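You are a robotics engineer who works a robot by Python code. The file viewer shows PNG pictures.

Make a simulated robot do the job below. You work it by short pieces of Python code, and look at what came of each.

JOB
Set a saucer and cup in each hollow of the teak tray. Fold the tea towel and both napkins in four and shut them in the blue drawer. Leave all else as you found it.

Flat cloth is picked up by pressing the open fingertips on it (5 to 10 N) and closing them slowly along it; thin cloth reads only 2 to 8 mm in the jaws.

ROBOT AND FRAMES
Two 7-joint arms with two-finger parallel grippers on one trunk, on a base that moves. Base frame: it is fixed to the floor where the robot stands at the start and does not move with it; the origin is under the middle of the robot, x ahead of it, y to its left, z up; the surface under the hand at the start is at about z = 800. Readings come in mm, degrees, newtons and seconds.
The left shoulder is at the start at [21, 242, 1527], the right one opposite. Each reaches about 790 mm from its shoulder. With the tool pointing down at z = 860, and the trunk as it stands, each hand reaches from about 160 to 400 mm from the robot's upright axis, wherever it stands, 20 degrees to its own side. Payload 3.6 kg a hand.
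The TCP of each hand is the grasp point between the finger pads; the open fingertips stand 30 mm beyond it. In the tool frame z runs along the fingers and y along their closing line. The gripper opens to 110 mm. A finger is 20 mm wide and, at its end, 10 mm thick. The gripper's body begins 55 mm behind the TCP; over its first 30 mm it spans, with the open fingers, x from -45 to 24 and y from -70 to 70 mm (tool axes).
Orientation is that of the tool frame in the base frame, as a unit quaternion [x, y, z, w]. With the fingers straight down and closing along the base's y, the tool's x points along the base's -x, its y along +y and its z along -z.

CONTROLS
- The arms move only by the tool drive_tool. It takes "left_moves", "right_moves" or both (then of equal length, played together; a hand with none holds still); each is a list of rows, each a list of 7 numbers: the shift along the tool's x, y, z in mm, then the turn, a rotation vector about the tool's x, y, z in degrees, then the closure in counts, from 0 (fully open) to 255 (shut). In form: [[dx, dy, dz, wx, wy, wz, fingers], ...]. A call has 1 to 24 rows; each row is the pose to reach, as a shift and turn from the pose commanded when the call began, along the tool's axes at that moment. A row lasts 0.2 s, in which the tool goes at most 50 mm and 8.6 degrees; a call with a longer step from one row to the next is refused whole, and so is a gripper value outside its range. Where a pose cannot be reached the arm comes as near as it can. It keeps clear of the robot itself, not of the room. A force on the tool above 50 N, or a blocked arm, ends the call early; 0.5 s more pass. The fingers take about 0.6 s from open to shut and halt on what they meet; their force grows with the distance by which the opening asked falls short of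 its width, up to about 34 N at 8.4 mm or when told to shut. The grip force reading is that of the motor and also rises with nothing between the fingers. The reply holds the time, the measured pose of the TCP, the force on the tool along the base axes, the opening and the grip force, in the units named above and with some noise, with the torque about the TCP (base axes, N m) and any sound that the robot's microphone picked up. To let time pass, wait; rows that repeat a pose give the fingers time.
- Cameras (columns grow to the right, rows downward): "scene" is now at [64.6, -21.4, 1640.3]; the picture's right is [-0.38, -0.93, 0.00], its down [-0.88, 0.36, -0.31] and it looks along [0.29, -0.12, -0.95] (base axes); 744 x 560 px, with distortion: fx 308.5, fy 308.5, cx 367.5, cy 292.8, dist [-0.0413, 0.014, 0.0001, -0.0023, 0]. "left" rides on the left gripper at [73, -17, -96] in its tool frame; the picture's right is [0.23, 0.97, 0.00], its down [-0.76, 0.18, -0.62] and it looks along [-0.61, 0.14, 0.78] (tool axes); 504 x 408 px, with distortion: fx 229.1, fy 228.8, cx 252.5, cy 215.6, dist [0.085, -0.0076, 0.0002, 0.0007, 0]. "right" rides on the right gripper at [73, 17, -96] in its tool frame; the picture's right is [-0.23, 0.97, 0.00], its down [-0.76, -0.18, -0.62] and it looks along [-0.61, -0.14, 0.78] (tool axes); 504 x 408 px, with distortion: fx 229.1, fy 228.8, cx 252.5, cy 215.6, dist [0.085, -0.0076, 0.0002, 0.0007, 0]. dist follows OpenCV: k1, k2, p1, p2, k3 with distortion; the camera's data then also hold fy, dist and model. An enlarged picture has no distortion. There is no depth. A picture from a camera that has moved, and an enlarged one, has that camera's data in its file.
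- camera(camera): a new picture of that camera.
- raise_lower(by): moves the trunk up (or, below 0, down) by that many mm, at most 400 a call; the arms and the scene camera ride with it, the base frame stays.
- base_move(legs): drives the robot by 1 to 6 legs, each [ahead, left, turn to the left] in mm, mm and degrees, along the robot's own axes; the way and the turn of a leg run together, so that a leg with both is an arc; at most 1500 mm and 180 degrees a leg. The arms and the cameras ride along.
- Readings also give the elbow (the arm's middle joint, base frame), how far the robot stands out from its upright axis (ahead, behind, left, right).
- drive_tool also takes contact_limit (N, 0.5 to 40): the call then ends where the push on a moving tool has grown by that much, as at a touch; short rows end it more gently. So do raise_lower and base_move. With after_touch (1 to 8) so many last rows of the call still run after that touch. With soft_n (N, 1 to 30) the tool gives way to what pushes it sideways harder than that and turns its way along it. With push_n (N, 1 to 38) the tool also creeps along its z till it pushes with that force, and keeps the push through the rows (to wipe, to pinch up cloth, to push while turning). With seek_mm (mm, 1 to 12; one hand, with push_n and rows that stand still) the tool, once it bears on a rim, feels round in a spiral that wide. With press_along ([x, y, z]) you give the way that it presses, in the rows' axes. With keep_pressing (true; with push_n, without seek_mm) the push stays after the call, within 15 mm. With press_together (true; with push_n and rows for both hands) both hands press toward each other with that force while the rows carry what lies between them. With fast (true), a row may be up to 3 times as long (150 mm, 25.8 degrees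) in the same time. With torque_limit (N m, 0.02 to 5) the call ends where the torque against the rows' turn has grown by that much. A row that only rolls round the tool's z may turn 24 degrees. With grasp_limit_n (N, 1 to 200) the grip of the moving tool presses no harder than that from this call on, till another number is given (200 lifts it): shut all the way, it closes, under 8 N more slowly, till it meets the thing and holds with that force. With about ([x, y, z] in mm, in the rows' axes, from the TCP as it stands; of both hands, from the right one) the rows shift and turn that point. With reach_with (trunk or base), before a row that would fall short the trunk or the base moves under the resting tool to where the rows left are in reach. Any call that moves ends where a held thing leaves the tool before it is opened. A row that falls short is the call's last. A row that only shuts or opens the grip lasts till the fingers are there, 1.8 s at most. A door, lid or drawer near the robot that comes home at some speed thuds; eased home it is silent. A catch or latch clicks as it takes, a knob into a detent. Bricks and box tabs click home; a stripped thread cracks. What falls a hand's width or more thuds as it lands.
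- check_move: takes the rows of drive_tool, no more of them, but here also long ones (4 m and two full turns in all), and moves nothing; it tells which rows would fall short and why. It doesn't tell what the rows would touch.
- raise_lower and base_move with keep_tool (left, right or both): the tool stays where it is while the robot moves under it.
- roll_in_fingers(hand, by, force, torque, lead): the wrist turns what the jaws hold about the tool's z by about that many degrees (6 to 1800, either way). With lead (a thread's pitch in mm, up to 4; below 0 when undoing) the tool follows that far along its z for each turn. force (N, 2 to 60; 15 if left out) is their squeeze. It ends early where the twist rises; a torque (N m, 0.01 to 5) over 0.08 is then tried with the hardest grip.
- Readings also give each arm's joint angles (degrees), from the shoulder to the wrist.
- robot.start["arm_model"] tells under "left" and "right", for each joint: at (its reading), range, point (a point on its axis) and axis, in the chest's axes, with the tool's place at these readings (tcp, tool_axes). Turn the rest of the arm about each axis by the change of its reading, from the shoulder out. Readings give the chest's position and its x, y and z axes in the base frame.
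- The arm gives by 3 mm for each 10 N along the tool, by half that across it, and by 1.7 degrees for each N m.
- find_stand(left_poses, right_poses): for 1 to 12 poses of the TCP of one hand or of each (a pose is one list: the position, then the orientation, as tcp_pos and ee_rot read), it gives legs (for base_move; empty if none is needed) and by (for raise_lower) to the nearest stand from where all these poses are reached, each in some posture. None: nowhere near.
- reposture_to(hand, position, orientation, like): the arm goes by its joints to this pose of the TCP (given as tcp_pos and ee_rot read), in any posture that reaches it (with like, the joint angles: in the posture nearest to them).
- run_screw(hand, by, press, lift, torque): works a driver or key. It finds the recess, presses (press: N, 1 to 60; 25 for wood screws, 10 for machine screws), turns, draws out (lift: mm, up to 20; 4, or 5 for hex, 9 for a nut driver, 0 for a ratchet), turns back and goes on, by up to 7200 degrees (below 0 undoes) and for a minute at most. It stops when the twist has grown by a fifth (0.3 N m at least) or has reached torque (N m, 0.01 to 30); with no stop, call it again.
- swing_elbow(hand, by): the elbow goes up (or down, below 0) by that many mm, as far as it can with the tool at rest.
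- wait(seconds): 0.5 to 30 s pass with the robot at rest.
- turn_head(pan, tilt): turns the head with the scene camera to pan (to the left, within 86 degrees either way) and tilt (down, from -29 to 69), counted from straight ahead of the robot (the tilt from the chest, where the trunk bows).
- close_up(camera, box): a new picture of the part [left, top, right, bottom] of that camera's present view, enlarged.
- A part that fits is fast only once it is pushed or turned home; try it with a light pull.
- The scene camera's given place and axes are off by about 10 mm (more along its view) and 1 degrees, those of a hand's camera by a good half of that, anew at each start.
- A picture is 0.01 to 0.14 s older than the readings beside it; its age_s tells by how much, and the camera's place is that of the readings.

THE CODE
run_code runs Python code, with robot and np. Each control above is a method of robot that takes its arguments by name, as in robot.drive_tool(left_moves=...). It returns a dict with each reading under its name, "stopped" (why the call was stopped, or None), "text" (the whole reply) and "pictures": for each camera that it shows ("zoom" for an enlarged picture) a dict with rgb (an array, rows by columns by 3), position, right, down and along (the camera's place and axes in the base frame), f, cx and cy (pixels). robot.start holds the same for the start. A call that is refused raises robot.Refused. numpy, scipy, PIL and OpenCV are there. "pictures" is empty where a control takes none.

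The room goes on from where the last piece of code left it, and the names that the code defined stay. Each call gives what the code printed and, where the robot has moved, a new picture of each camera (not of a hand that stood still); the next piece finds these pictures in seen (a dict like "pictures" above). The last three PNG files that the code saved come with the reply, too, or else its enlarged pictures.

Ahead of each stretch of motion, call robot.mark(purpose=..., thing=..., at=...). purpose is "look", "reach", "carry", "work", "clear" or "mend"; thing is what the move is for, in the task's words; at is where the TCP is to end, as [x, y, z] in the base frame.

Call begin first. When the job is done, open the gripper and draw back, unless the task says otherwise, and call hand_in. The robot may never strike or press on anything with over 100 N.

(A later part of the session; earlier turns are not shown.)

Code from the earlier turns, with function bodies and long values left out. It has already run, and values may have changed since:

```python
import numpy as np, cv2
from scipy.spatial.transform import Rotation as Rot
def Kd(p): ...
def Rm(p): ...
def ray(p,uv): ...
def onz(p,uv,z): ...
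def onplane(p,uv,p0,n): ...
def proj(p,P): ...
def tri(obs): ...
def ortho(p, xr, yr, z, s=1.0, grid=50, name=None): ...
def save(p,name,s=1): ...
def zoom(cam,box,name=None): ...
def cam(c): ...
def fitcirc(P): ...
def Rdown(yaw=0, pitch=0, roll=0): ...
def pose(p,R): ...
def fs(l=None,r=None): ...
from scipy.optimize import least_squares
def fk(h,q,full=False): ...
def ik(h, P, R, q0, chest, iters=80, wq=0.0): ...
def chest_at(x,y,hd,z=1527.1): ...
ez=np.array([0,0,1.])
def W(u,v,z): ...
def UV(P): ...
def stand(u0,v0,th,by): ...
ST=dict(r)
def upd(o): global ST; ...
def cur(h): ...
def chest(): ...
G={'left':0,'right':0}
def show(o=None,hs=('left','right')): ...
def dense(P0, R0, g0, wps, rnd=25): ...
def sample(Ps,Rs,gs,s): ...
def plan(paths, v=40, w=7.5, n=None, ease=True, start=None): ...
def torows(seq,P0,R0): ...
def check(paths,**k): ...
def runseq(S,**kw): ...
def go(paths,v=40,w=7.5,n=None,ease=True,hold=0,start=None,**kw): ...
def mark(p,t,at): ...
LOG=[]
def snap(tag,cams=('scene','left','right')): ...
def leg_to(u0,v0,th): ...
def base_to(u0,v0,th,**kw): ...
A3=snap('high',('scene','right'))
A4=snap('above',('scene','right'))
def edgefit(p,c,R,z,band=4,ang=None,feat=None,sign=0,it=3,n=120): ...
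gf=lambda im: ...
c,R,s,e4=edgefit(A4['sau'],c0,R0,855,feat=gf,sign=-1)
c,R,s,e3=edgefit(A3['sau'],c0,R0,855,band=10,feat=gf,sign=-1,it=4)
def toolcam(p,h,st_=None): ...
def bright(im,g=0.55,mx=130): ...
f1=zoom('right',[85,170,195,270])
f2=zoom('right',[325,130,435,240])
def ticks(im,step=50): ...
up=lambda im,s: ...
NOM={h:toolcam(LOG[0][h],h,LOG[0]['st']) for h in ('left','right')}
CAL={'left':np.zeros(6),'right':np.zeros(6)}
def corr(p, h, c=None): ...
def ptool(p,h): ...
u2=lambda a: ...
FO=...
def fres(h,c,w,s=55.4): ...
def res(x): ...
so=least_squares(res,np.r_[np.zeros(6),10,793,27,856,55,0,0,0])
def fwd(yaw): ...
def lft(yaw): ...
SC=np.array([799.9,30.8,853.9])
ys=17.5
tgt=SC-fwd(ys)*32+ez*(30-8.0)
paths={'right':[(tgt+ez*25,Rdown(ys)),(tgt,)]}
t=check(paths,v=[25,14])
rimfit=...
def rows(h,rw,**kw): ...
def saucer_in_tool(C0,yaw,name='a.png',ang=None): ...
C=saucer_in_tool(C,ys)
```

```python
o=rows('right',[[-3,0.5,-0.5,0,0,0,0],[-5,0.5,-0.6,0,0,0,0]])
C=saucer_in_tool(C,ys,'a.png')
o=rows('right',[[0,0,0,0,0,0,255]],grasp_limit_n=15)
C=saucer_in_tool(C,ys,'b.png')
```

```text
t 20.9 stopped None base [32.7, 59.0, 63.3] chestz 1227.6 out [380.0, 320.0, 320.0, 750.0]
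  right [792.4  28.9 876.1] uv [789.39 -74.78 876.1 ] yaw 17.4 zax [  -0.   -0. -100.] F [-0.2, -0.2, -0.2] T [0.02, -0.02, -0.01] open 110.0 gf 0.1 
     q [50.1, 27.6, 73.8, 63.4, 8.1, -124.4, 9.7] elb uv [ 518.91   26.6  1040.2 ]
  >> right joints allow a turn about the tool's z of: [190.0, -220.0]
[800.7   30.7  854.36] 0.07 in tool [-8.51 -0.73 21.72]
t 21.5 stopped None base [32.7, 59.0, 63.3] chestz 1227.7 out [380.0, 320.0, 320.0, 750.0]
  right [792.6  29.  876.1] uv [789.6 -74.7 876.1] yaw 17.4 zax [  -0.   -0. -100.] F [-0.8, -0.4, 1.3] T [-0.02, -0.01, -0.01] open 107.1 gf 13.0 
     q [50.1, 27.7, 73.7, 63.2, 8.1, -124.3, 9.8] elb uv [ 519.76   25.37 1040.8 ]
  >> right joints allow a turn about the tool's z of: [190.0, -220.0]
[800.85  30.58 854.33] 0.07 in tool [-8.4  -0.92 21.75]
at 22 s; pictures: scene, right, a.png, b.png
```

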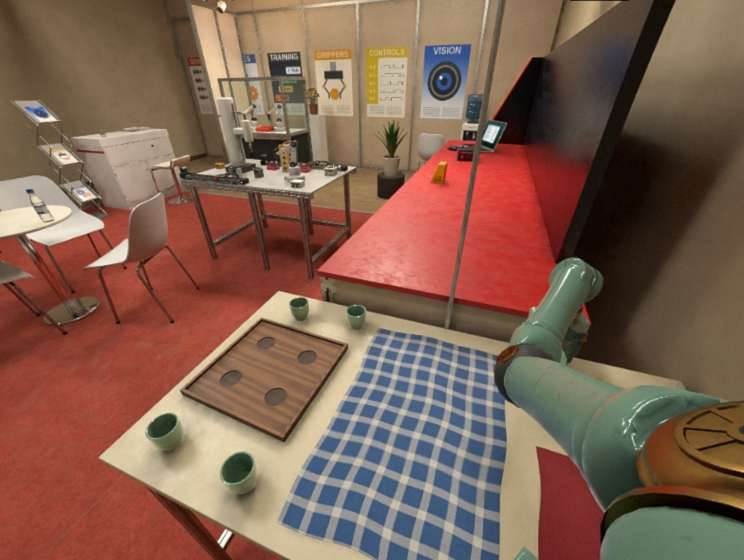

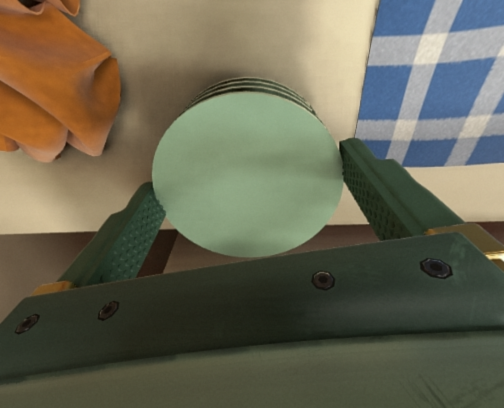

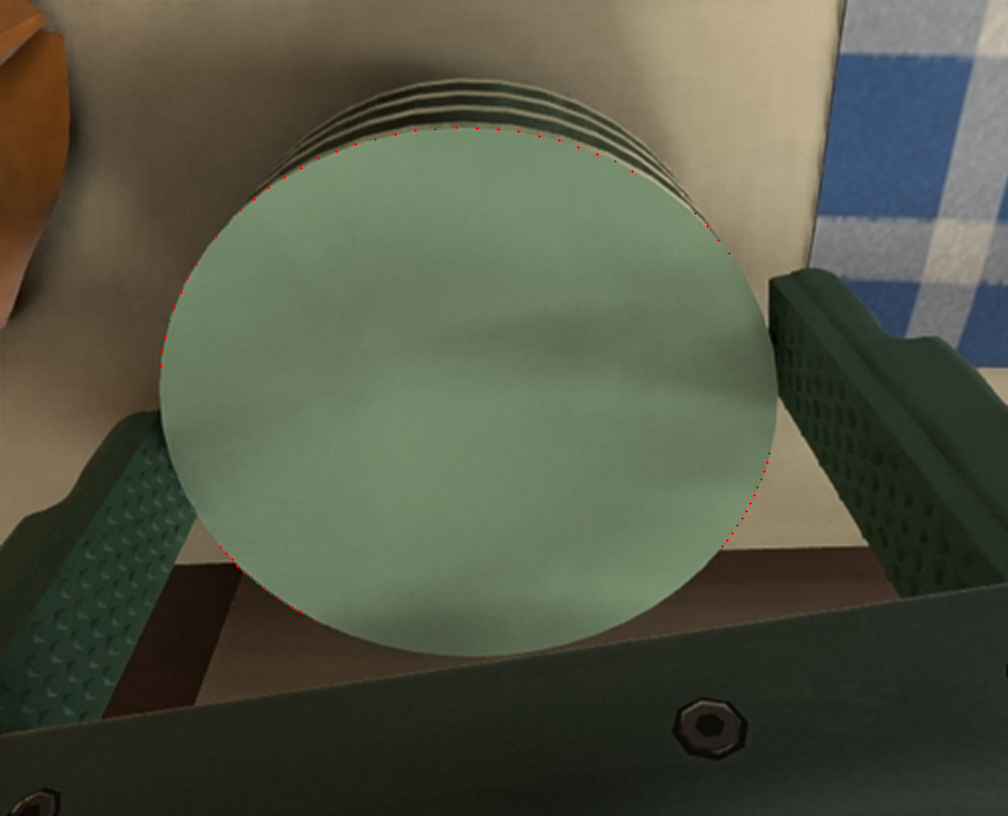

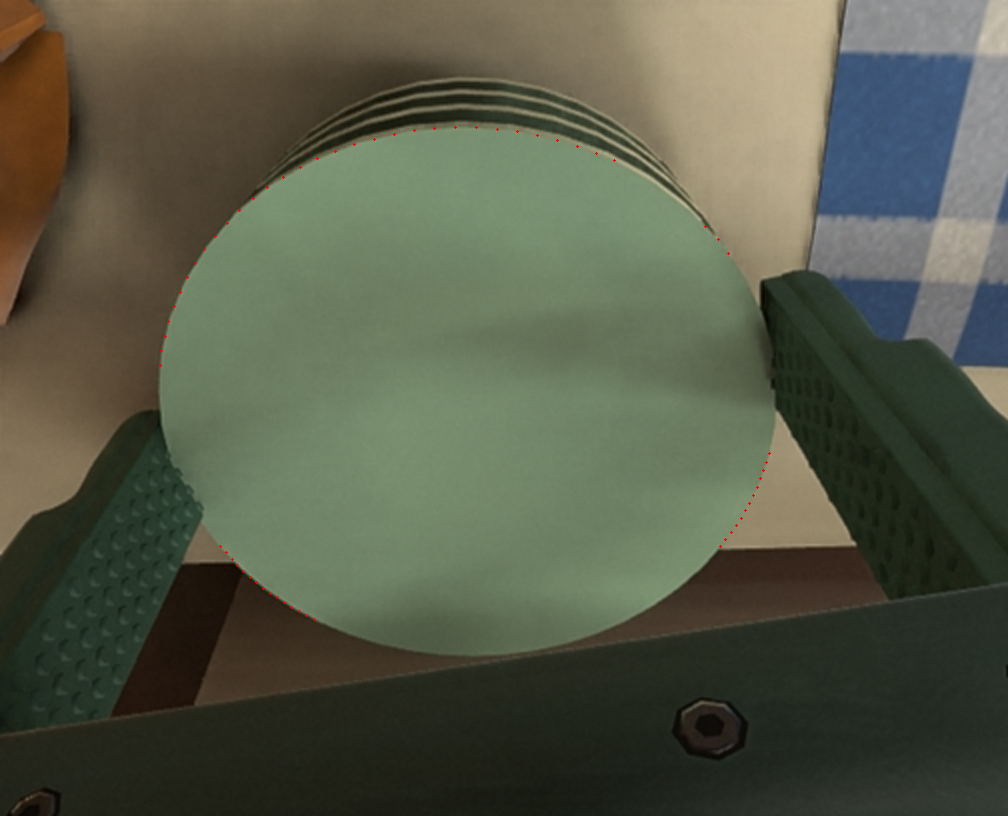

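```python
P,R=cur('right');mark('carry','saucer',P+ez*18)
o=rows('right',[[0,0,-4,0,0,0,255],[0,0,-11,0,0,0,255],[0,0,-18,0,0,0,255]])
C1=saucer_in_tool(C+ez*18,ys,'b.png')
```

```text
t 22.5 stopped None base [32.8, 59.1, 63.3] chestz 1227.6 out [380.0, 320.0, 320.0, 750.0]
  right [792.7  29.  893.8] uv [789.7  -74.72 893.8 ] yaw 17.4 zax [  -0.   -0. -100.] F [-0.1, -0.1, -1.1] T [0.01, 0.01, -0.01] open 107.1 gf 13.0 
     q [52.4, 27.5, 73.9, 65.4, 7.4, -127.4, 10.0] elb uv [ 522.44   31.98 1047.9 ]
  >> right joints allow a turn about the tool's z of: [190.0, -220.0]
[801.03  30.68 872.12] 0.07 in tool [-8.5  -0.85 21.66]
at 23 s; pictures: scene, right, b.png
```

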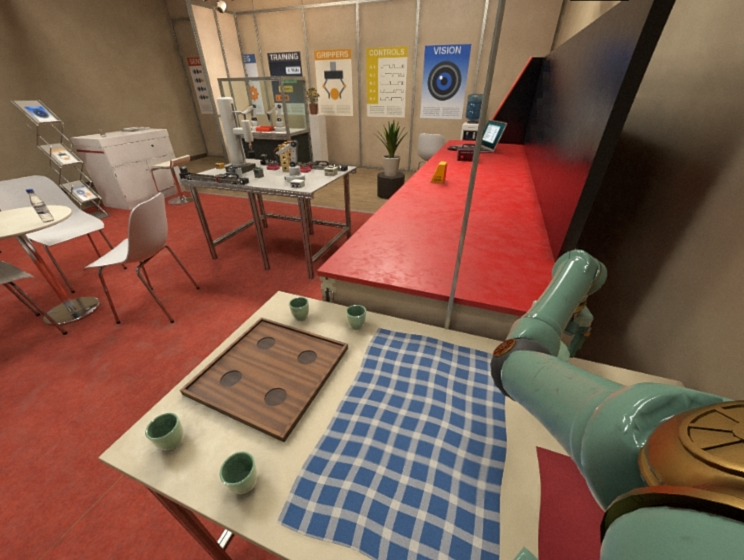

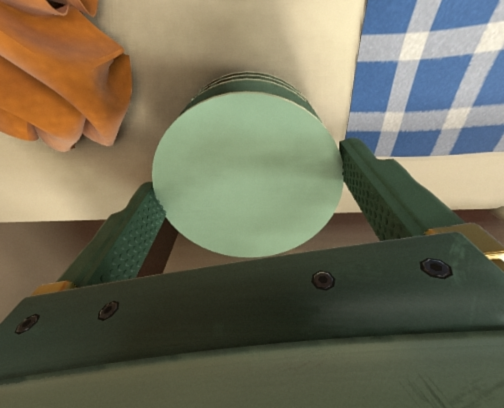

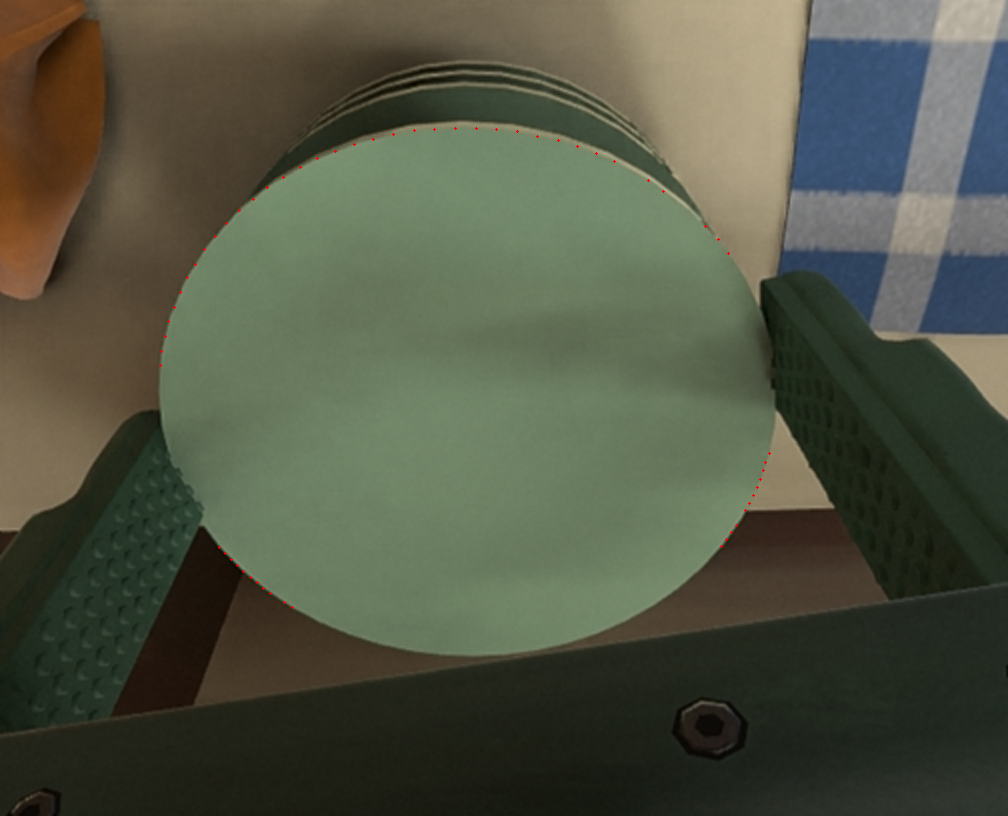

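```python
np.set_printoptions(precision=1)
pl=cam('left');x,y,hd=ST['robot x, y, heading']
for uv in [(0,112),(30,117),(60,118),(90,115),(110,120),(140,120)]:
    v=ray(pl,uv)[0];o_=np.array(pl['position'])-[x,y,0]
    t=-(o_[:2]@v[:2])/(v[:2]@v[:2]);Pm=o_+t*v;print(uv,'r',np.linalg.norm(Pm[:2]).round(),'z',Pm[2].round())
HUV=[(625,604),(496,610),(620,474),(491,481)]
CUV=[(762,578),(786,407),(330,615),(319,431)]
def shoulder(ch,h): return ch[0]+ch[1]@np.array([19.6,241.8 if h=='left' else -241.6,0])
for u0,v0,th in [(65,290,58),(70,280,60),(70,260,65),(70,300,55)]:
    ch=stand(u0,v0,th,-300);sh=shoulder(ch,'right');print(u0,v0,th,'sh',UV(sh))
    for nm,(u,v),z,pit in [('stack',(797,-74),865,0),('stack',(797,-74),841,0)]+[('h',h_,850,0) for h_ in HUV]+[('c',c_,850,25) for c_ in CUV]:
        P=W(u,v,z);az=np.degrees(np.arctan2(*(P-sh)[[1,0]]))
        q,e,pts=ik('right',P-fwd(az)*(8 if pit==0 else 0),Rdown(az,pit),ST['right_joint angles'],ch,200)
        print('  ',nm,u,v,'az %.0f'%az,'d %.0f'%np.linalg.norm((P-sh)[:2]),q,'%.1f'%e,UV(pts[3]))
```

```text
(0, 112) r 138.0 z 590.0
(30, 117) r 148.0 z 574.0
(60, 118) r 158.0 z 551.0
(90, 115) r 167.0 z 515.0
(110, 120) r 181.0 z 506.0
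(140, 120) r 200.0 z 478.0
65 290 58 sh [ 280.3  178.6 1227.1]
   stack 797 -74 az -19 d 575 [  25.1   56.9   97.3   32.2    2.2 -105.7   24.4] 0.1 [ 546.5   81.7 1093.4]
   stack 797 -74 az -19 d 575 [ 20.4  59.5  97.   22.1   2.9 -97.3  24.1] 0.1 [ 543.7   65.  1101.2]
   h 625 604 az 58 d 548 [  53.9   -9.5   43.3   48.5   -3.2 -109.9   19.1] 0.0 [ 393.2  419.3 1061.4]
   h 496 610 az 71 d 482 [  34.3  -19.6   19.3   75.6   19.7 -130.2   28.8] 0.0 [300.  390.9 997.7]
   h 620 474 az 49 d 450 [  42.2  -17.8   53.4   85.6   -0.2 -123.5   11.4] 0.2 [ 333.6  401.7 1013.8]
   h 491 481 az 63 d 369 [  15.8  -18.6   19.7  106.5   38.1 -151.    39.8] 0.0 [261.3 318.  947.3]
   c 762 578 az 47 d 626 [ 52.2   5.6  37.4  40.8  -0.  -75.2  10.3] 0.0 [ 458.   372.1 1056.5]
   c 786 407 az 32 d 555 [ 38.9   3.7  53.1  73.1   6.4 -91.    7.9] 0.2 [427.4 332.5 997.4]
   c 330 615 az 91 d 439 [   4.9  -17.4  -14.4  104.6   24.3 -107.9   19.9] 0.1 [223.6 276.9 935.2]
   c 319 431 az 89 d 255 [  79.7  -14.4  133.1  131.5   -4.1 -137.4 -106.6] 171.3 [ 390.7  462.3 1152.9]
70 280 60 sh [ 289.   176.2 1227.1]
   stack 797 -74 az -19 d 566 [  24.2   54.1  101.2   39.8    2.2 -109.5   23.7] 0.1 [ 552.7   93.8 1079.3]
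   stack 797 -74 az -19 d 566 [  19.9   54.9  101.5   33.1    3.1 -103.3   23.5] 0.0 [ 548.3   81.6 1078.8]
   h 625 604 az 59 d 544 [  53.3   -9.4   44.2   50.5   -3.  -110.8   18.8] 0.2 [ 393.4  418.4 1058.1]
   h 496 610 az 72 d 481 [  34.3  -19.4   20.3   76.2   19.5 -130.4   28.6] 0.1 [303.  388.3 997.1]
   h 620 474 az 49 d 445 [  41.9  -17.7   54.2   87.     0.1 -124.    11.2] 0.1 [ 334.4  399.6 1012.3]
   h 491 481 az 64 d 366 [  15.5  -18.4   20.2  107.1   38.6 -151.5   40.1] 0.0 [265.2 313.1 946.5]
   c 762 578 az 48 d 621 [ 50.7   5.5  38.8  44.3   0.7 -77.   10. ] 0.2 [ 457.2  371.8 1049.5]
   c 786 407 az 32 d 548 [ 38.1   3.4  54.5  75.4   6.9 -92.1   7.7] 0.1 [428.1 332.2 993.9]
   c 330 615 az 92 d 441 [   5.2  -18.1  -12.9  104.3   23.6 -107.6   19. ] 0.0 [227.3 275.5 936.6]
   c 319 431 az 91 d 257 [  79.1  -14.4  132.3  131.    -3.1 -139.1 -104.9] 174.2 [ 389.3  462.8 1149.9]
70 260 65 sh [ 297.2  175.7 1227.1]
   stack 797 -74 az -19 d 559 [  19.3   53.7  109.7   44.8    1.9 -111.9   22.8] 0.0 [ 558.7  103.1 1070.6]
   stack 797 -74 az -19 d 559 [  15.1   53.5  110.2   39.5    2.9 -106.4   22.8] 0.1 [ 553.3   92.6 1066.9]
   h 625 604 az 60 d 539 [  52.7   -6.7   46.7   52.8   -2.3 -111.9   18.6] 0.0 [ 393.3  418.5 1054.1]
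   h 496 610 az 73 d 478 [  36.4  -20.1   28.4   77.2   13.3 -128.1   23.8] 0.0 [ 295.4  394.3 1002.9]
   h 620 474 az 50 d 440 [  42.   -15.5   57.2   88.6    0.8 -124.8   11.2] 0.0 [ 335.1  398.  1009.8]
   h 491 481 az 65 d 362 [  15.5  -16.4   22.9  108.    41.8 -153.5   43. ] 0.0 [272.6 305.4 943.2]
   c 762 578 az 48 d 615 [ 48.8   7.8  41.7  47.8   1.8 -78.9  10.1] 0.3 [ 456.6  371.9 1042.1]
   c 786 407 az 33 d 541 [ 36.8   5.2  58.1  77.7   7.7 -93.2   7.9] 0.0 [428.8 331.9 989.7]
   c 330 615 az 93 d 441 [   7.1  -14.   -11.8  104.3   26.8 -108.5   23.4] 0.0 [251.3 269.8 932. ]
   c 319 431 az 93 d 256 [  89.5  -14.7  144.4  137.7  -10.9 -116.  -121.8] 130.9 [ 369.7  479.4 1201. ]
70 300 55 sh [ 279.1  177.5 1227.1]
   stack 797 -74 az -18 d 576 [  29.2   55.7   92.1   31.6    2.3 -105.4   24.5] 0.0 [ 545.8   79.9 1094.6]
   stack 797 -74 az -18 d 576 [ 25.1  58.9  91.3  21.    2.7 -96.6  24.2] 0.1 [ 543.3   62.7 1103.8]
   h 625 604 az 58 d 549 [  54.   -11.7   41.8   47.6   -3.7 -109.4   19. ] 0.1 [ 393.9  418.4 1063.1]
   h 496 610 az 71 d 484 [  33.1  -19.    13.4   75.1   24.3 -131.8   32.2] 0.0 [308.  384.7 994. ]
   h 620 474 az 49 d 452 [  41.8  -19.7   51.4   85.1   -0.7 -123.1   11.2] 0.0 [ 333.6  401.5 1015.1]
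   h 491 481 az 63 d 370 [  15.2  -19.5   17.   106.1   37.5 -150.6   39.3] 0.0 [260.6 318.6 948.2]
   c 762 578 az 47 d 627 [ 52.8   3.4  35.8  39.8  -0.6 -74.6  10.2] 0.2 [ 458.6  371.5 1058.9]
   c 786 407 az 32 d 556 [ 39.5   1.8  51.   72.6   5.9 -90.6   7.5] 0.0 [427.4 332.7 999. ]
   c 330 615 az 91 d 440 [   3.4  -20.1  -15.4  104.3   22.  -107.1   16.8] 0.0 [211.3 280.5 939.3]
   c 319 431 az 89 d 257 [  80.5  -14.1  134.6  132.3   -5.9 -136.6 -111.1] 175.3 [ 405.7  455.3 1156.6]
at 23 s; pictures: none, as the robot has not moved
```

```python
paths={'right':[(W(775,-66,912),Rdown(19)),(W(665,10,925),Rdown(30))]}
t=check(paths)
if 'every row' in t:
    mark('carry','saucer',W(620,600,860))
    o=go(paths,v=35)
    o=base_to(63,275,62)
    A5=snap('standB',('scene','right'))
    save(A5['right'],'a.png',2)
```

```text
5 rows: every row is in reach
t 24.1 stopped None base [32.8, 59.0, 63.3] chestz 1226.9 out [380.0, 320.0, 320.0, 600.0]
  right [657.6  95.7 924.5] uv [664.5   9.  924.5] yaw 30.1 zax [   0.    0. -100.] F [-0.1, 0.1, -0.9] T [-0.02, -0.01, -0.02] open 107.1 gf 13.2 
     q [54.8, -0.6, 73.9, 106.2, 8.7, -146.8, 1.0] elb uv [ 428.2  149.3 1023. ]
  >> right joints allow a turn about the tool's z of: [220.0, -190.0]
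t 26.8 stopped None base [23.9, 279.1, 69.5] chestz 1227.3 out [380.0, 300.0, 320.0, 600.0]
  left [ 21.3 584.5 729.9] uv [ 97.4 576.7 729.9] yaw 14.8 zax [   0.    0. -100.] F [0.0, -0.3, 0.2] T [0.03, 0.01, -0.01] open 110.0 gf 0.1 
     q [-2.9, 5.6, -30.1, 108.1, 40.9, -119.7, 16.6] elb uv [-149.8  425.3  912.9]
  right [642.  386.2 925.2] uv [686.9 299.1 925.2] yaw 36.4 zax [   0.    1. -100.] F [0.0, -0.1, -0.9] T [0.01, 0.02, 0.0] open 107.1 gf 13.4 
     q [54.8, -0.6, 73.9, 106.1, 8.7, -146.9, 1.0] elb uv [ 436.8  412.5 1024. ]
base uv [ 60.1 273.6   0. ] th 62.0
at 27 s; pictures: scene, right, left, a.png
```

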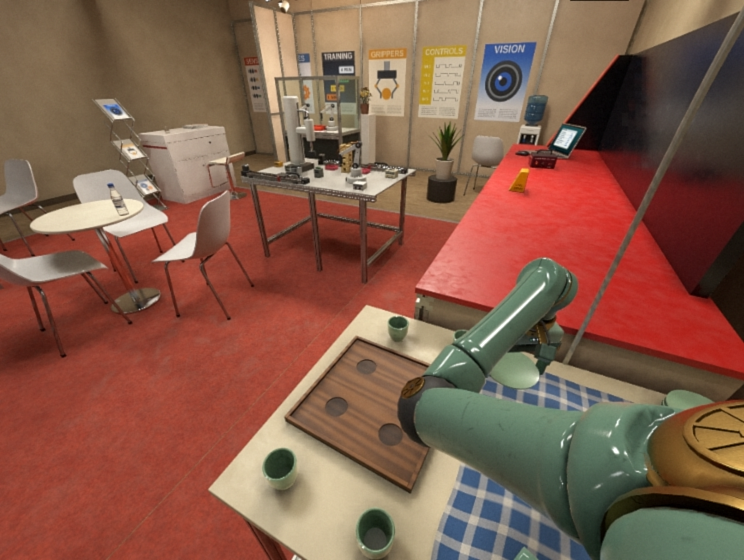

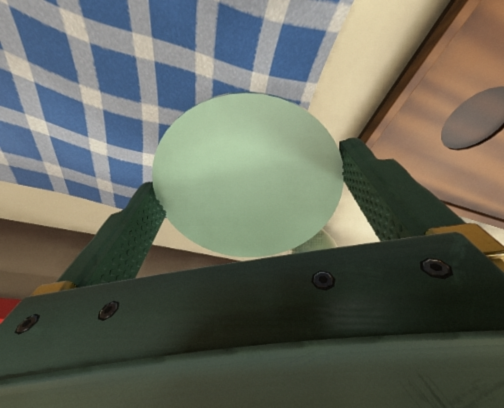

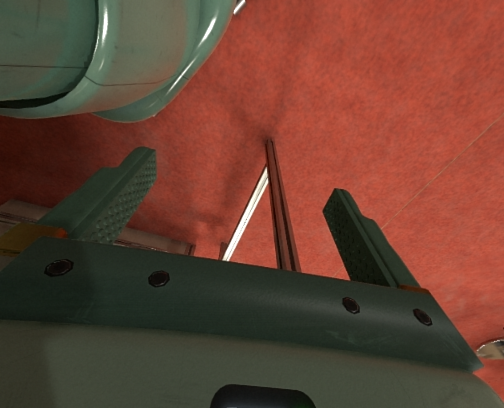

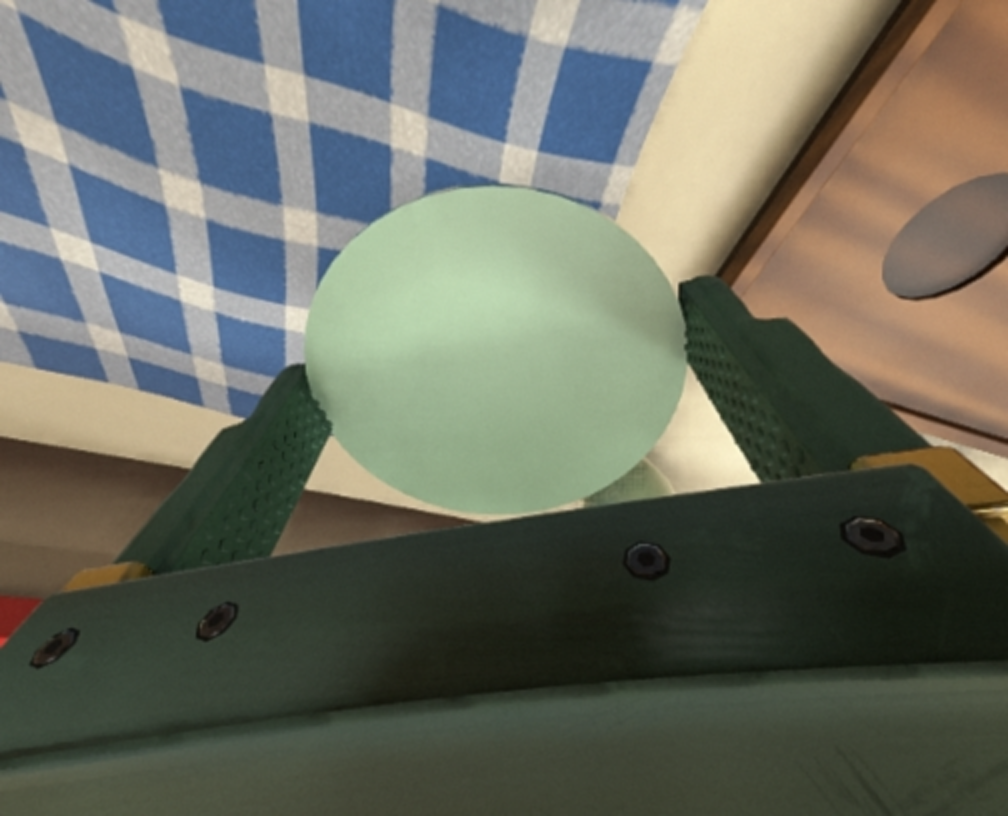

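```python
def circle3d(pc,uv,C0,R,n0=(0,0,1)):
    v=ray(pc,uv);o=np.array(pc['position'])
    def f(x):
        n=np.array([x[3],x[4],1.]);n/=np.linalg.norm(n)
        P=o+v*(((x[:3]-o)@n)/(v@n))[:,None]
        return np.linalg.norm(P-x[:3],axis=1)-R
    s=least_squares(f,np.r_[C0,0,0],loss='soft_l1',f_scale=0.15)
    n=np.array([s.x[3],s.x[4],1.]);return s.x[:3],n/np.linalg.norm(n),np.std(s.fun)
def held(name=None):
    P,R=cur('right');yaw=np.degrees(np.arctan2(-R[0,1],R[1,1]))
    p=zoom('right',[100,70,420,290]);pc=corr(p,'right');C0=P+R@[-8.5,-0.8,21.7]
    c,R2,s,e=edgefit(pc,C0,55.08,C0[2],band=5,ang=yaw+np.r_[np.arange(20,80,2),np.arange(115,245,3),np.arange(280,335,2)],feat=gf,sign=-1,it=1)
    C,n,s=circle3d(pc,e,C0,55.08)
    nt=R.T@n;print('held at',R.T@(C-P),'tilt fwd-down %.1f left-down %.1f'%(np.degrees(np.arcsin(n@fwd(yaw))),np.degrees(np.arcsin(n@lft(yaw)))),'res %.2f'%s)
    if name:
        im=up(p['rgb'],2)
        for q_ in e: cv2.circle(im,(int(round(q_[0]*2+.5)),int(round(q_[1]*2+.5))),1,(255,0,0),-1)
        save(im,name)
    return R.T@(C-P)
HT=held('a.png')
hf=lambda im:(im[...,0]-im[...,2])
def hollow(h,P0,z,band=6,name=None):
    p0=corr(cam(h),h);uv=proj(p0,[P0[0],P0[1],z])
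    if not np.isfinite(uv).all(): return None
    b=[max(0,uv[0]-65),max(0,uv[1]-55),min(504,uv[0]+65),min(408,uv[1]+55)]
    pc=corr(zoom(h,b),h)
    c,R,s,e=edgefit(pc,P0,24,z,band=band,feat=hf,sign=1,it=4,n=72)
    if name:
        im=pc['rgb'].copy()
        for q_ in e: cv2.circle(im,(int(round(q_[0])),int(round(q_[1]))),1,(255,0,0),-1)
        save(im,name)
    print('hollow',c,UV([*c,z]),'R %.2f s %.2f'%(R,s),len(e));return c,R,pc,e
pr=corr(A5['right'],'right');g=onz(pr,(482,117),811);print(g,UV(g))
h5=hollow('right',g,811,name='b.png')
```

```text
held at [-8.3 -0.5 22.2] tilt fwd-down -0.1 left-down -0.3 res 0.07
[561.2 560.  811. ] [629.5 482.  811. ]
hollow [564.6 560. ] [632.8 481.5 811. ] R 24.54 s 0.08 58
at 27 s; pictures: a.png, b.png
```

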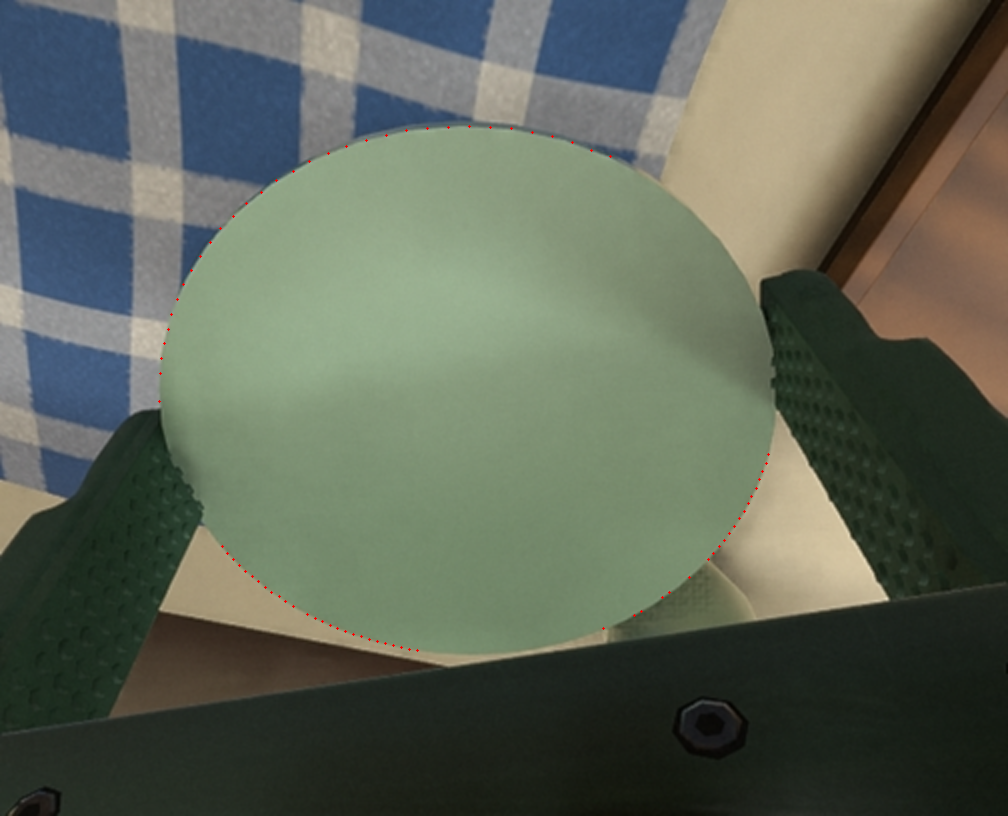

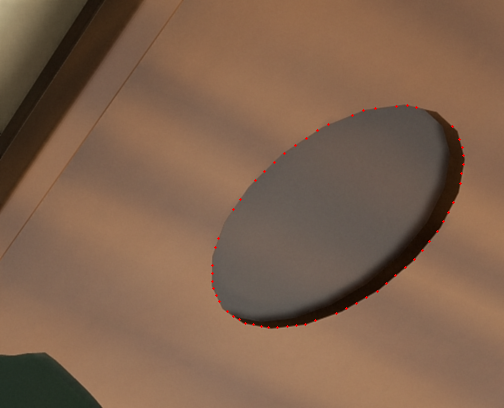

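```python
def camat(h,P,R):
    q=dict(NOM[h]);q['position']=np.array(P)+R@NOM[h]['position']
    for k in ('right','down','along'): q[k]=R@NOM[h][k]
    return corr(q,h)
ta=np.radians(5.0)  # tray's turn in the base frame
tx=fwd(5.0)*129.5;ty=lft(5.0)*129.5
Hfr=np.array([564.6,560,811.]);HH={'fr':Hfr,'fl':Hfr+ty,'nr':Hfr-tx,'nl':Hfr-tx+ty}
for u,v,z,yw in [(665,480,905,40),(660,490,900,45),(670,500,900,35),(680,520,900,35)]:
    c_=camat('right',W(u,v,z),Rdown(yw));print(u,v,z,yw,{k:proj(c_,P_).round() for k,P_ in HH.items()})
paths={'right':[(W(668,500,905),Rdown(36))]}
t=check(paths)
```

```text
665 480 905 40 {'fr': array([264.,  97.]), 'fl': array([405., 158.]), 'nr': array([ 419., -312.]), 'nl': array([640., -96.])}
660 490 900 45 {'fr': array([252., 101.]), 'fl': array([385., 173.]), 'nr': array([ 423., -285.]), 'nl': array([607., -42.])}
670 500 900 35 {'fr': array([234.,  80.]), 'fl': array([397., 134.]), 'nr': array([nan, nan]), 'nl': array([ 649., -206.])}
680 520 900 35 {'fr': array([206.,  52.]), 'fl': array([382., 115.]), 'nr': array([nan, nan]), 'nl': array([nan, nan])}
7 rows: every row is in reach
at 27 s; pictures: scene
```

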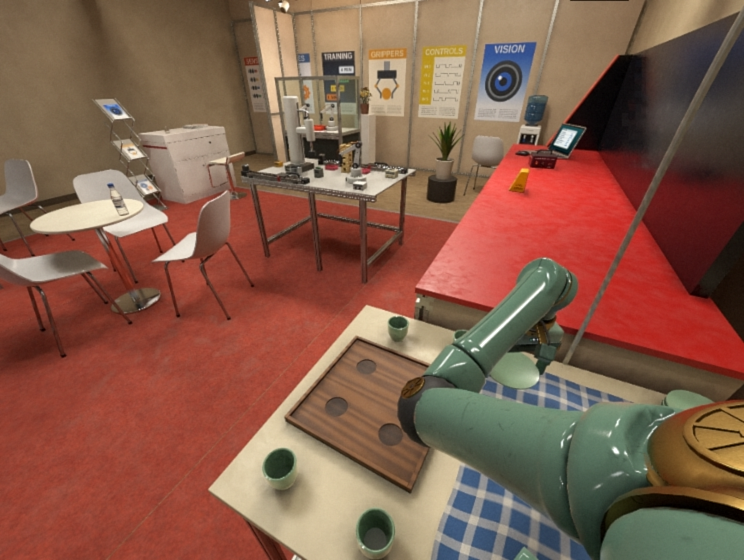

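```python
paths={'right':[(W(678,520,908),Rdown(36))]}
o=go(paths)
A6=snap('overtray',('scene','right'))
h6a=hollow('right',HH['fr'],811,name='a.png');h6b=hollow('right',HH['fl'],811,name='b.png')
for z in (806,809,812,815,818):
    a=fitcirc(onz(h5[2],h5[3],z));b=fitcirc(onz(h6a[2],h6a[3],z));c=fitcirc(onz(h6b[2],h6b[3],z))
    print(z,a[0],'%.2f'%a[1],b[0],'%.2f'%b[1],c[0],'%.2f'%c[1],'pitch %.1f'%np.linalg.norm(b[0]-c[0]),'ang %.2f'%np.degrees(np.arctan2(-(c[0]-b[0])[0],(c[0]-b[0])[1])))
```

```text
t 28.6 stopped None base [24.0, 278.8, 69.5] chestz 1227.6 out [560.0, 300.0, 320.0, 490.0]
  right [604.3 603.9 907.5] uv [678.  519.9 907.5] yaw 36.4 zax [   0.   -0. -100.] F [-0.3, 0.1, -1.0] T [-0.03, -0.03, -0.01] open 106.1 gf 12.6 
     q [60.3, -10.2, 58.3, 79.0, -3.4, -128.6, 25.4] elb uv [ 398.1  457.9 1054. ]
  >> right joints allow a turn about the tool's z of: [180.0, -260.0]
hollow [564.6 561.8] [633.1 483.2 811. ] R 24.45 s 0.07 53
hollow [555.8 692. ] [641.4 613.6 811. ] R 24.47 s 0.11 55
806 [564.3 564.8] 25.13 [565.3 561.3] 25.09 [556.3 695. ] 25.11 pitch 134.0 ang 3.88
809 [564.5 561.9] 24.78 [564.9 561.6] 24.71 [556.  693.2] 24.72 pitch 131.9 ang 3.88
812 [564.6 559. ] 24.42 [564.5 561.9] 24.32 [555.7 691.4] 24.34 pitch 129.9 ang 3.88
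815 [564.8 556.2] 24.06 [564.1 562.1] 23.93 [555.4 689.7] 23.95 pitch 127.8 ang 3.88
818 [565.  553.3] 23.71 [563.7 562.4] 23.55 [555.2 687.9] 23.56 pitch 125.7 ang 3.88
at 29 s; pictures: scene, right, a.png, b.png
```

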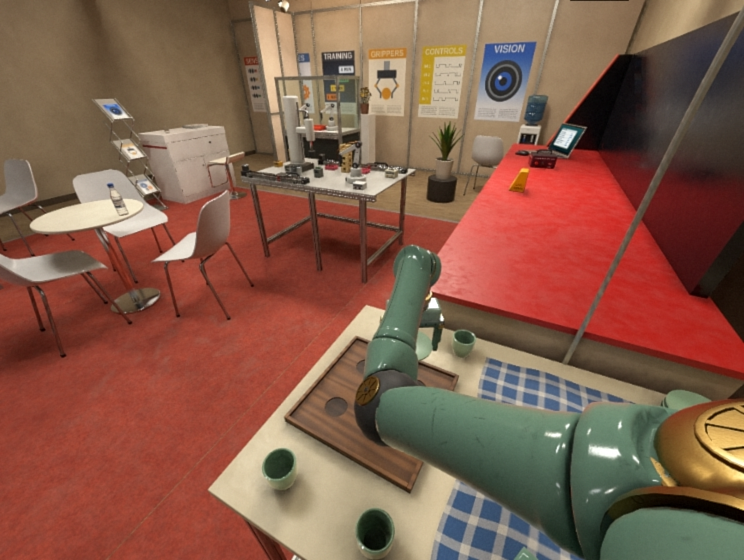

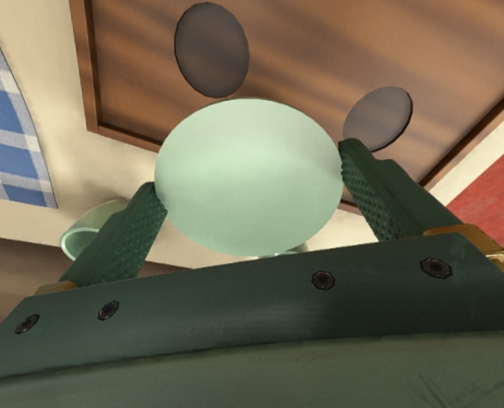

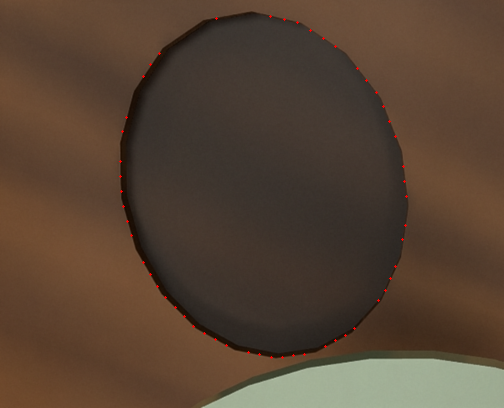

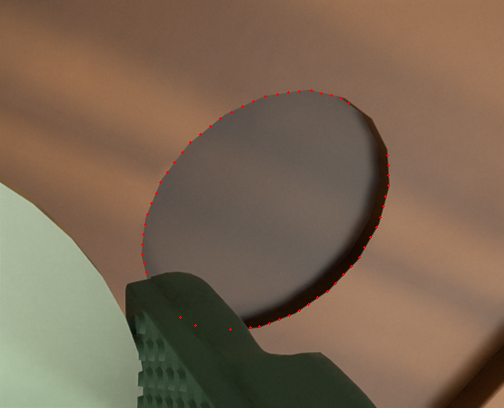

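```python
HT=held('a.png')
HH['fl']=np.array([555.8,692,811.]);HH['fr']=np.array([564.6,561.5,811.])
d_=HH['fl']-HH['fr'];tx=np.array([d_[1],-d_[0],0]);HH['nr']=HH['fr']-tx;HH['nl']=HH['fl']-tx;print(HH)
```

```text
held at [-10.3  -0.6  22.8] tilt fwd-down 1.7 left-down -0.2 res 0.11
{'fr': array([564.6, 561.5, 811. ]), 'fl': array([555.8, 692. , 811. ]), 'nr': array([434.1, 552.7, 811. ]), 'nl': array([425.3, 683.2, 811. ])}
at 29 s; pictures: a.png
```

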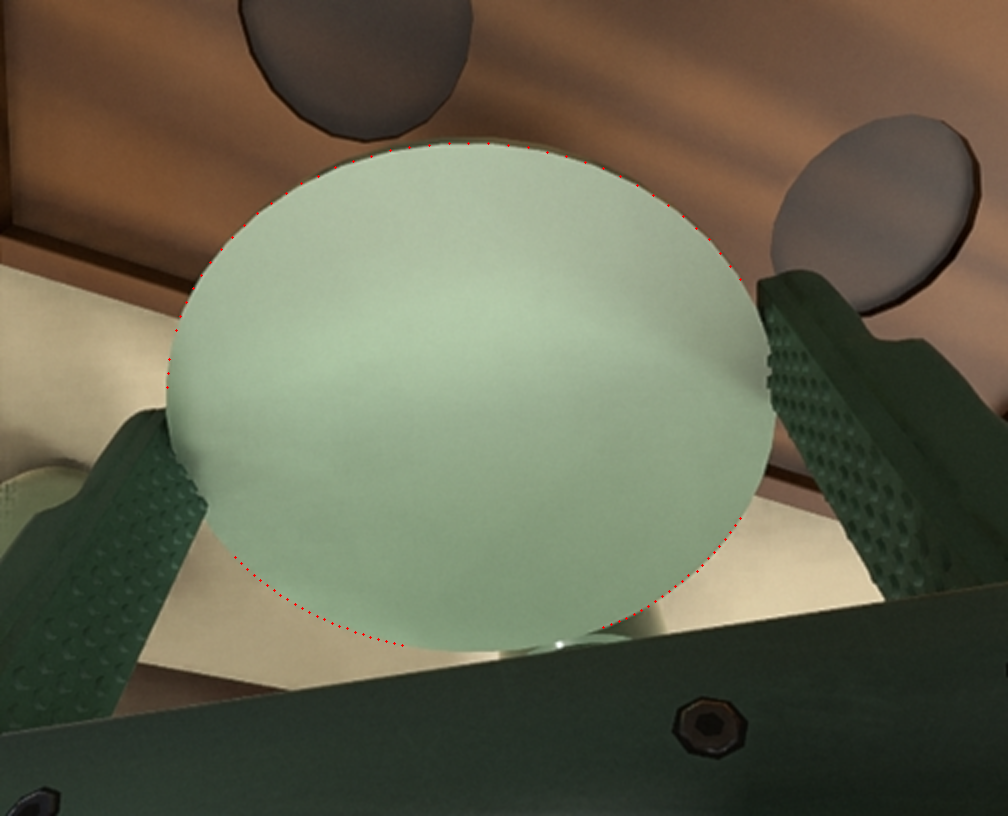

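```python
yw=48;Rt=Rdown(yw)
def over(H,HT,Rt,zrim): 
    P=np.array([H[0],H[1],zrim])-Rt@HT;return P
Pt=over(HH['fl'],HT+[0.4,0,0],Rt,837)
mark('carry','saucer',Pt-ez*11)
paths={'right':[(Pt+ez*22-(Pt-cur('right')[0])*[0.15,0.15,0],Rt),(Pt,)]}
t=check(paths,v=[30,15])
o=go(paths,v=[30,15])
HT=held('a.png');P,R=cur('right');print('centre',P+R@HT,'want',HH['fl'])
```

```text
6 rows: every row is in reach
t 30.3 stopped None base [24.0, 278.8, 69.5] chestz 1227.6 out [610.0, 300.0, 320.0, 410.0]
  right [549.3 685.5 860.4] uv [634.1 607.9 860.4] yaw 47.6 zax [  -0.   -0. -100.] F [0.0, 0.0, -1.2] T [-0.01, 0.01, 0.0] open 106.1 gf 12.5 
     q [58.3, -11.8, 50.2, 62.5, -4.5, -116.3, 25.7] elb uv [ 385.1  458.8 1048.8]
  >> right joints allow a turn about the tool's z of: [170.0, -240.0]
held at [-10.1  -0.3  22.7] tilt fwd-down 2.0 left-down -0.5 res 0.11
centre [556.3 692.7 837.7] want [555.8 692.  811. ]
at 30 s; pictures: scene, right, a.png
```

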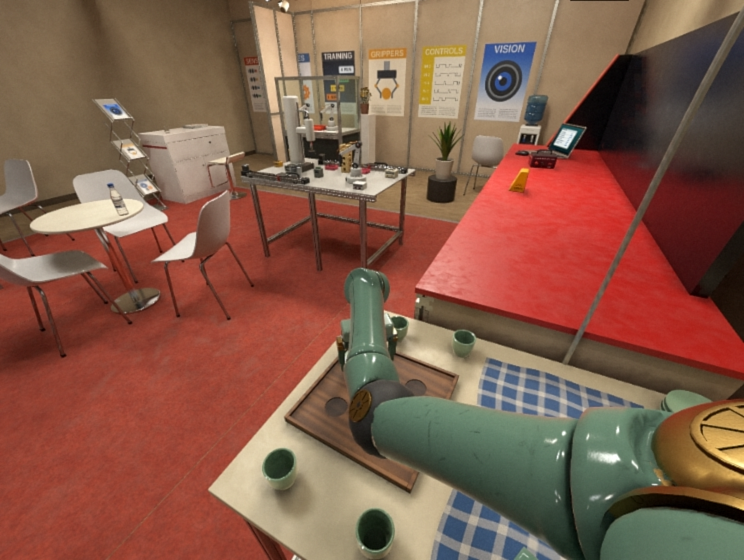

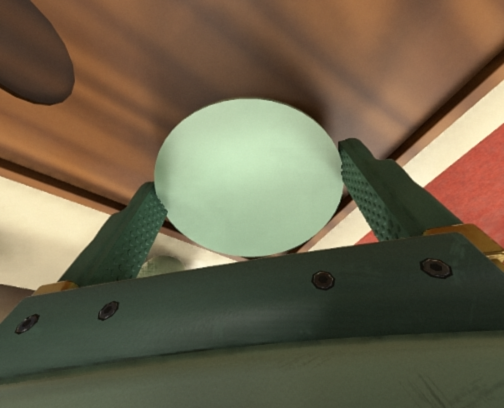

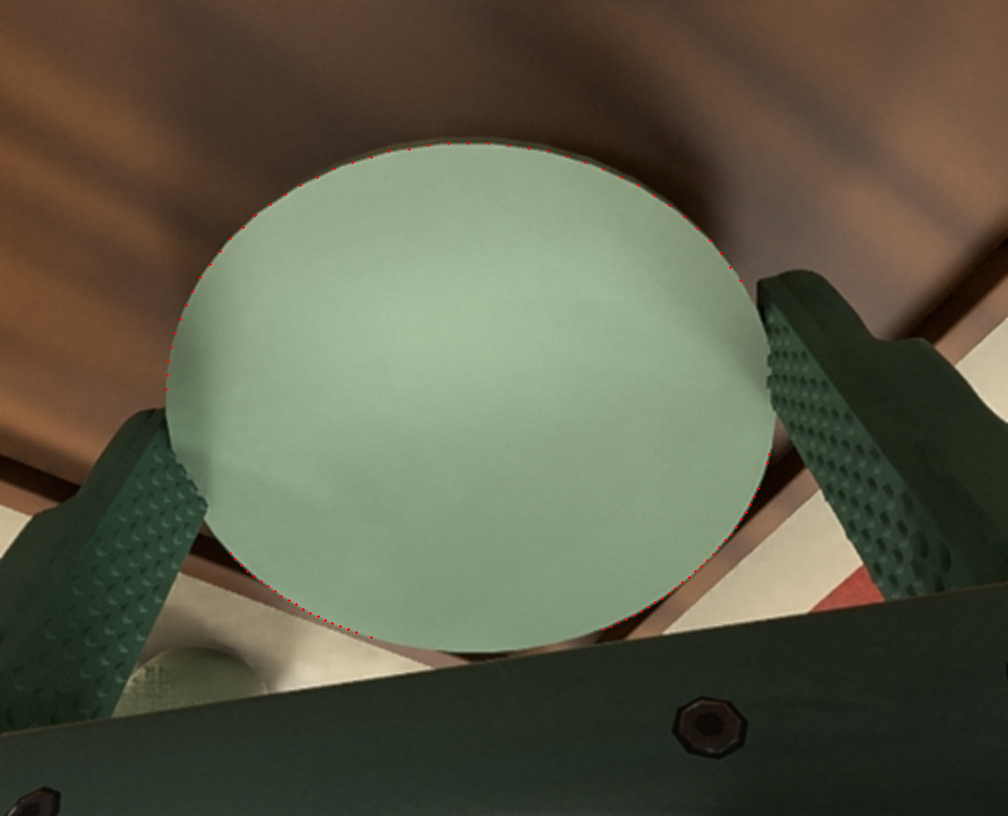

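```python
h7=hollow('right',HH['fr'],811,band=3)
print(fitcirc(onz(h7[2],h7[3],811)),fitcirc(onz(h7[2],h7[3],809)))
o=rows('right',[[0,0,z,0,0,0,255] for z in (4,7,9,10.5,12,13.5,15,16.5,18)],contact_limit=2.5)
HT=held('a.png');P,R=cur('right');print('centre',P+R@HT,'want',HH['fl'])
```

```text
hollow [564.1 563.1] [632.7 484.6 811. ] R 24.31 s 0.07 26
(array([564.1, 563.1]), np.float64(24.31048650769087), np.float64(0.11884977136153907)) (array([565.1, 561.9]), np.float64(24.652271463031745), np.float64(0.12052069898524564))
t 32.5 stopped stopped in row 8 (right hand): the force on the tool changed by as much as was asked; the commanded pose now lies on the row's line, as far along as the tool got base [24.0, 278.8, 69.5] chestz 1227.6 out [610.0, 300.0, 320.0, 420.0]
  right [549.2 685.5 846.4] uv [634.  608.  846.4] yaw 47.6 zax [  -0.   -0. -100.] F [0.3, 0.0, -0.8] T [0.0, 0.05, 0.0] open 106.1 gf 12.6 
     q [57.4, -10.9, 49.6, 60.3, -4.4, -113.7, 25.5] elb uv [ 388.7  454.3 1044. ]
  >> right joints allow a turn about the tool's z of: [170.0, -230.0] | stopped in row 8 (right hand): the force on the tool changed by as much as was asked; the commanded pose now lies on the row's line, as far along as the tool got
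held at [-10.5  -0.2  22.2] tilt fwd-down 0.5 left-down -0.4 res 0.07
centre [556.4 693.1 824.2] want [555.8 692.  811. ]
at 32 s; pictures: scene, right, a.png
```

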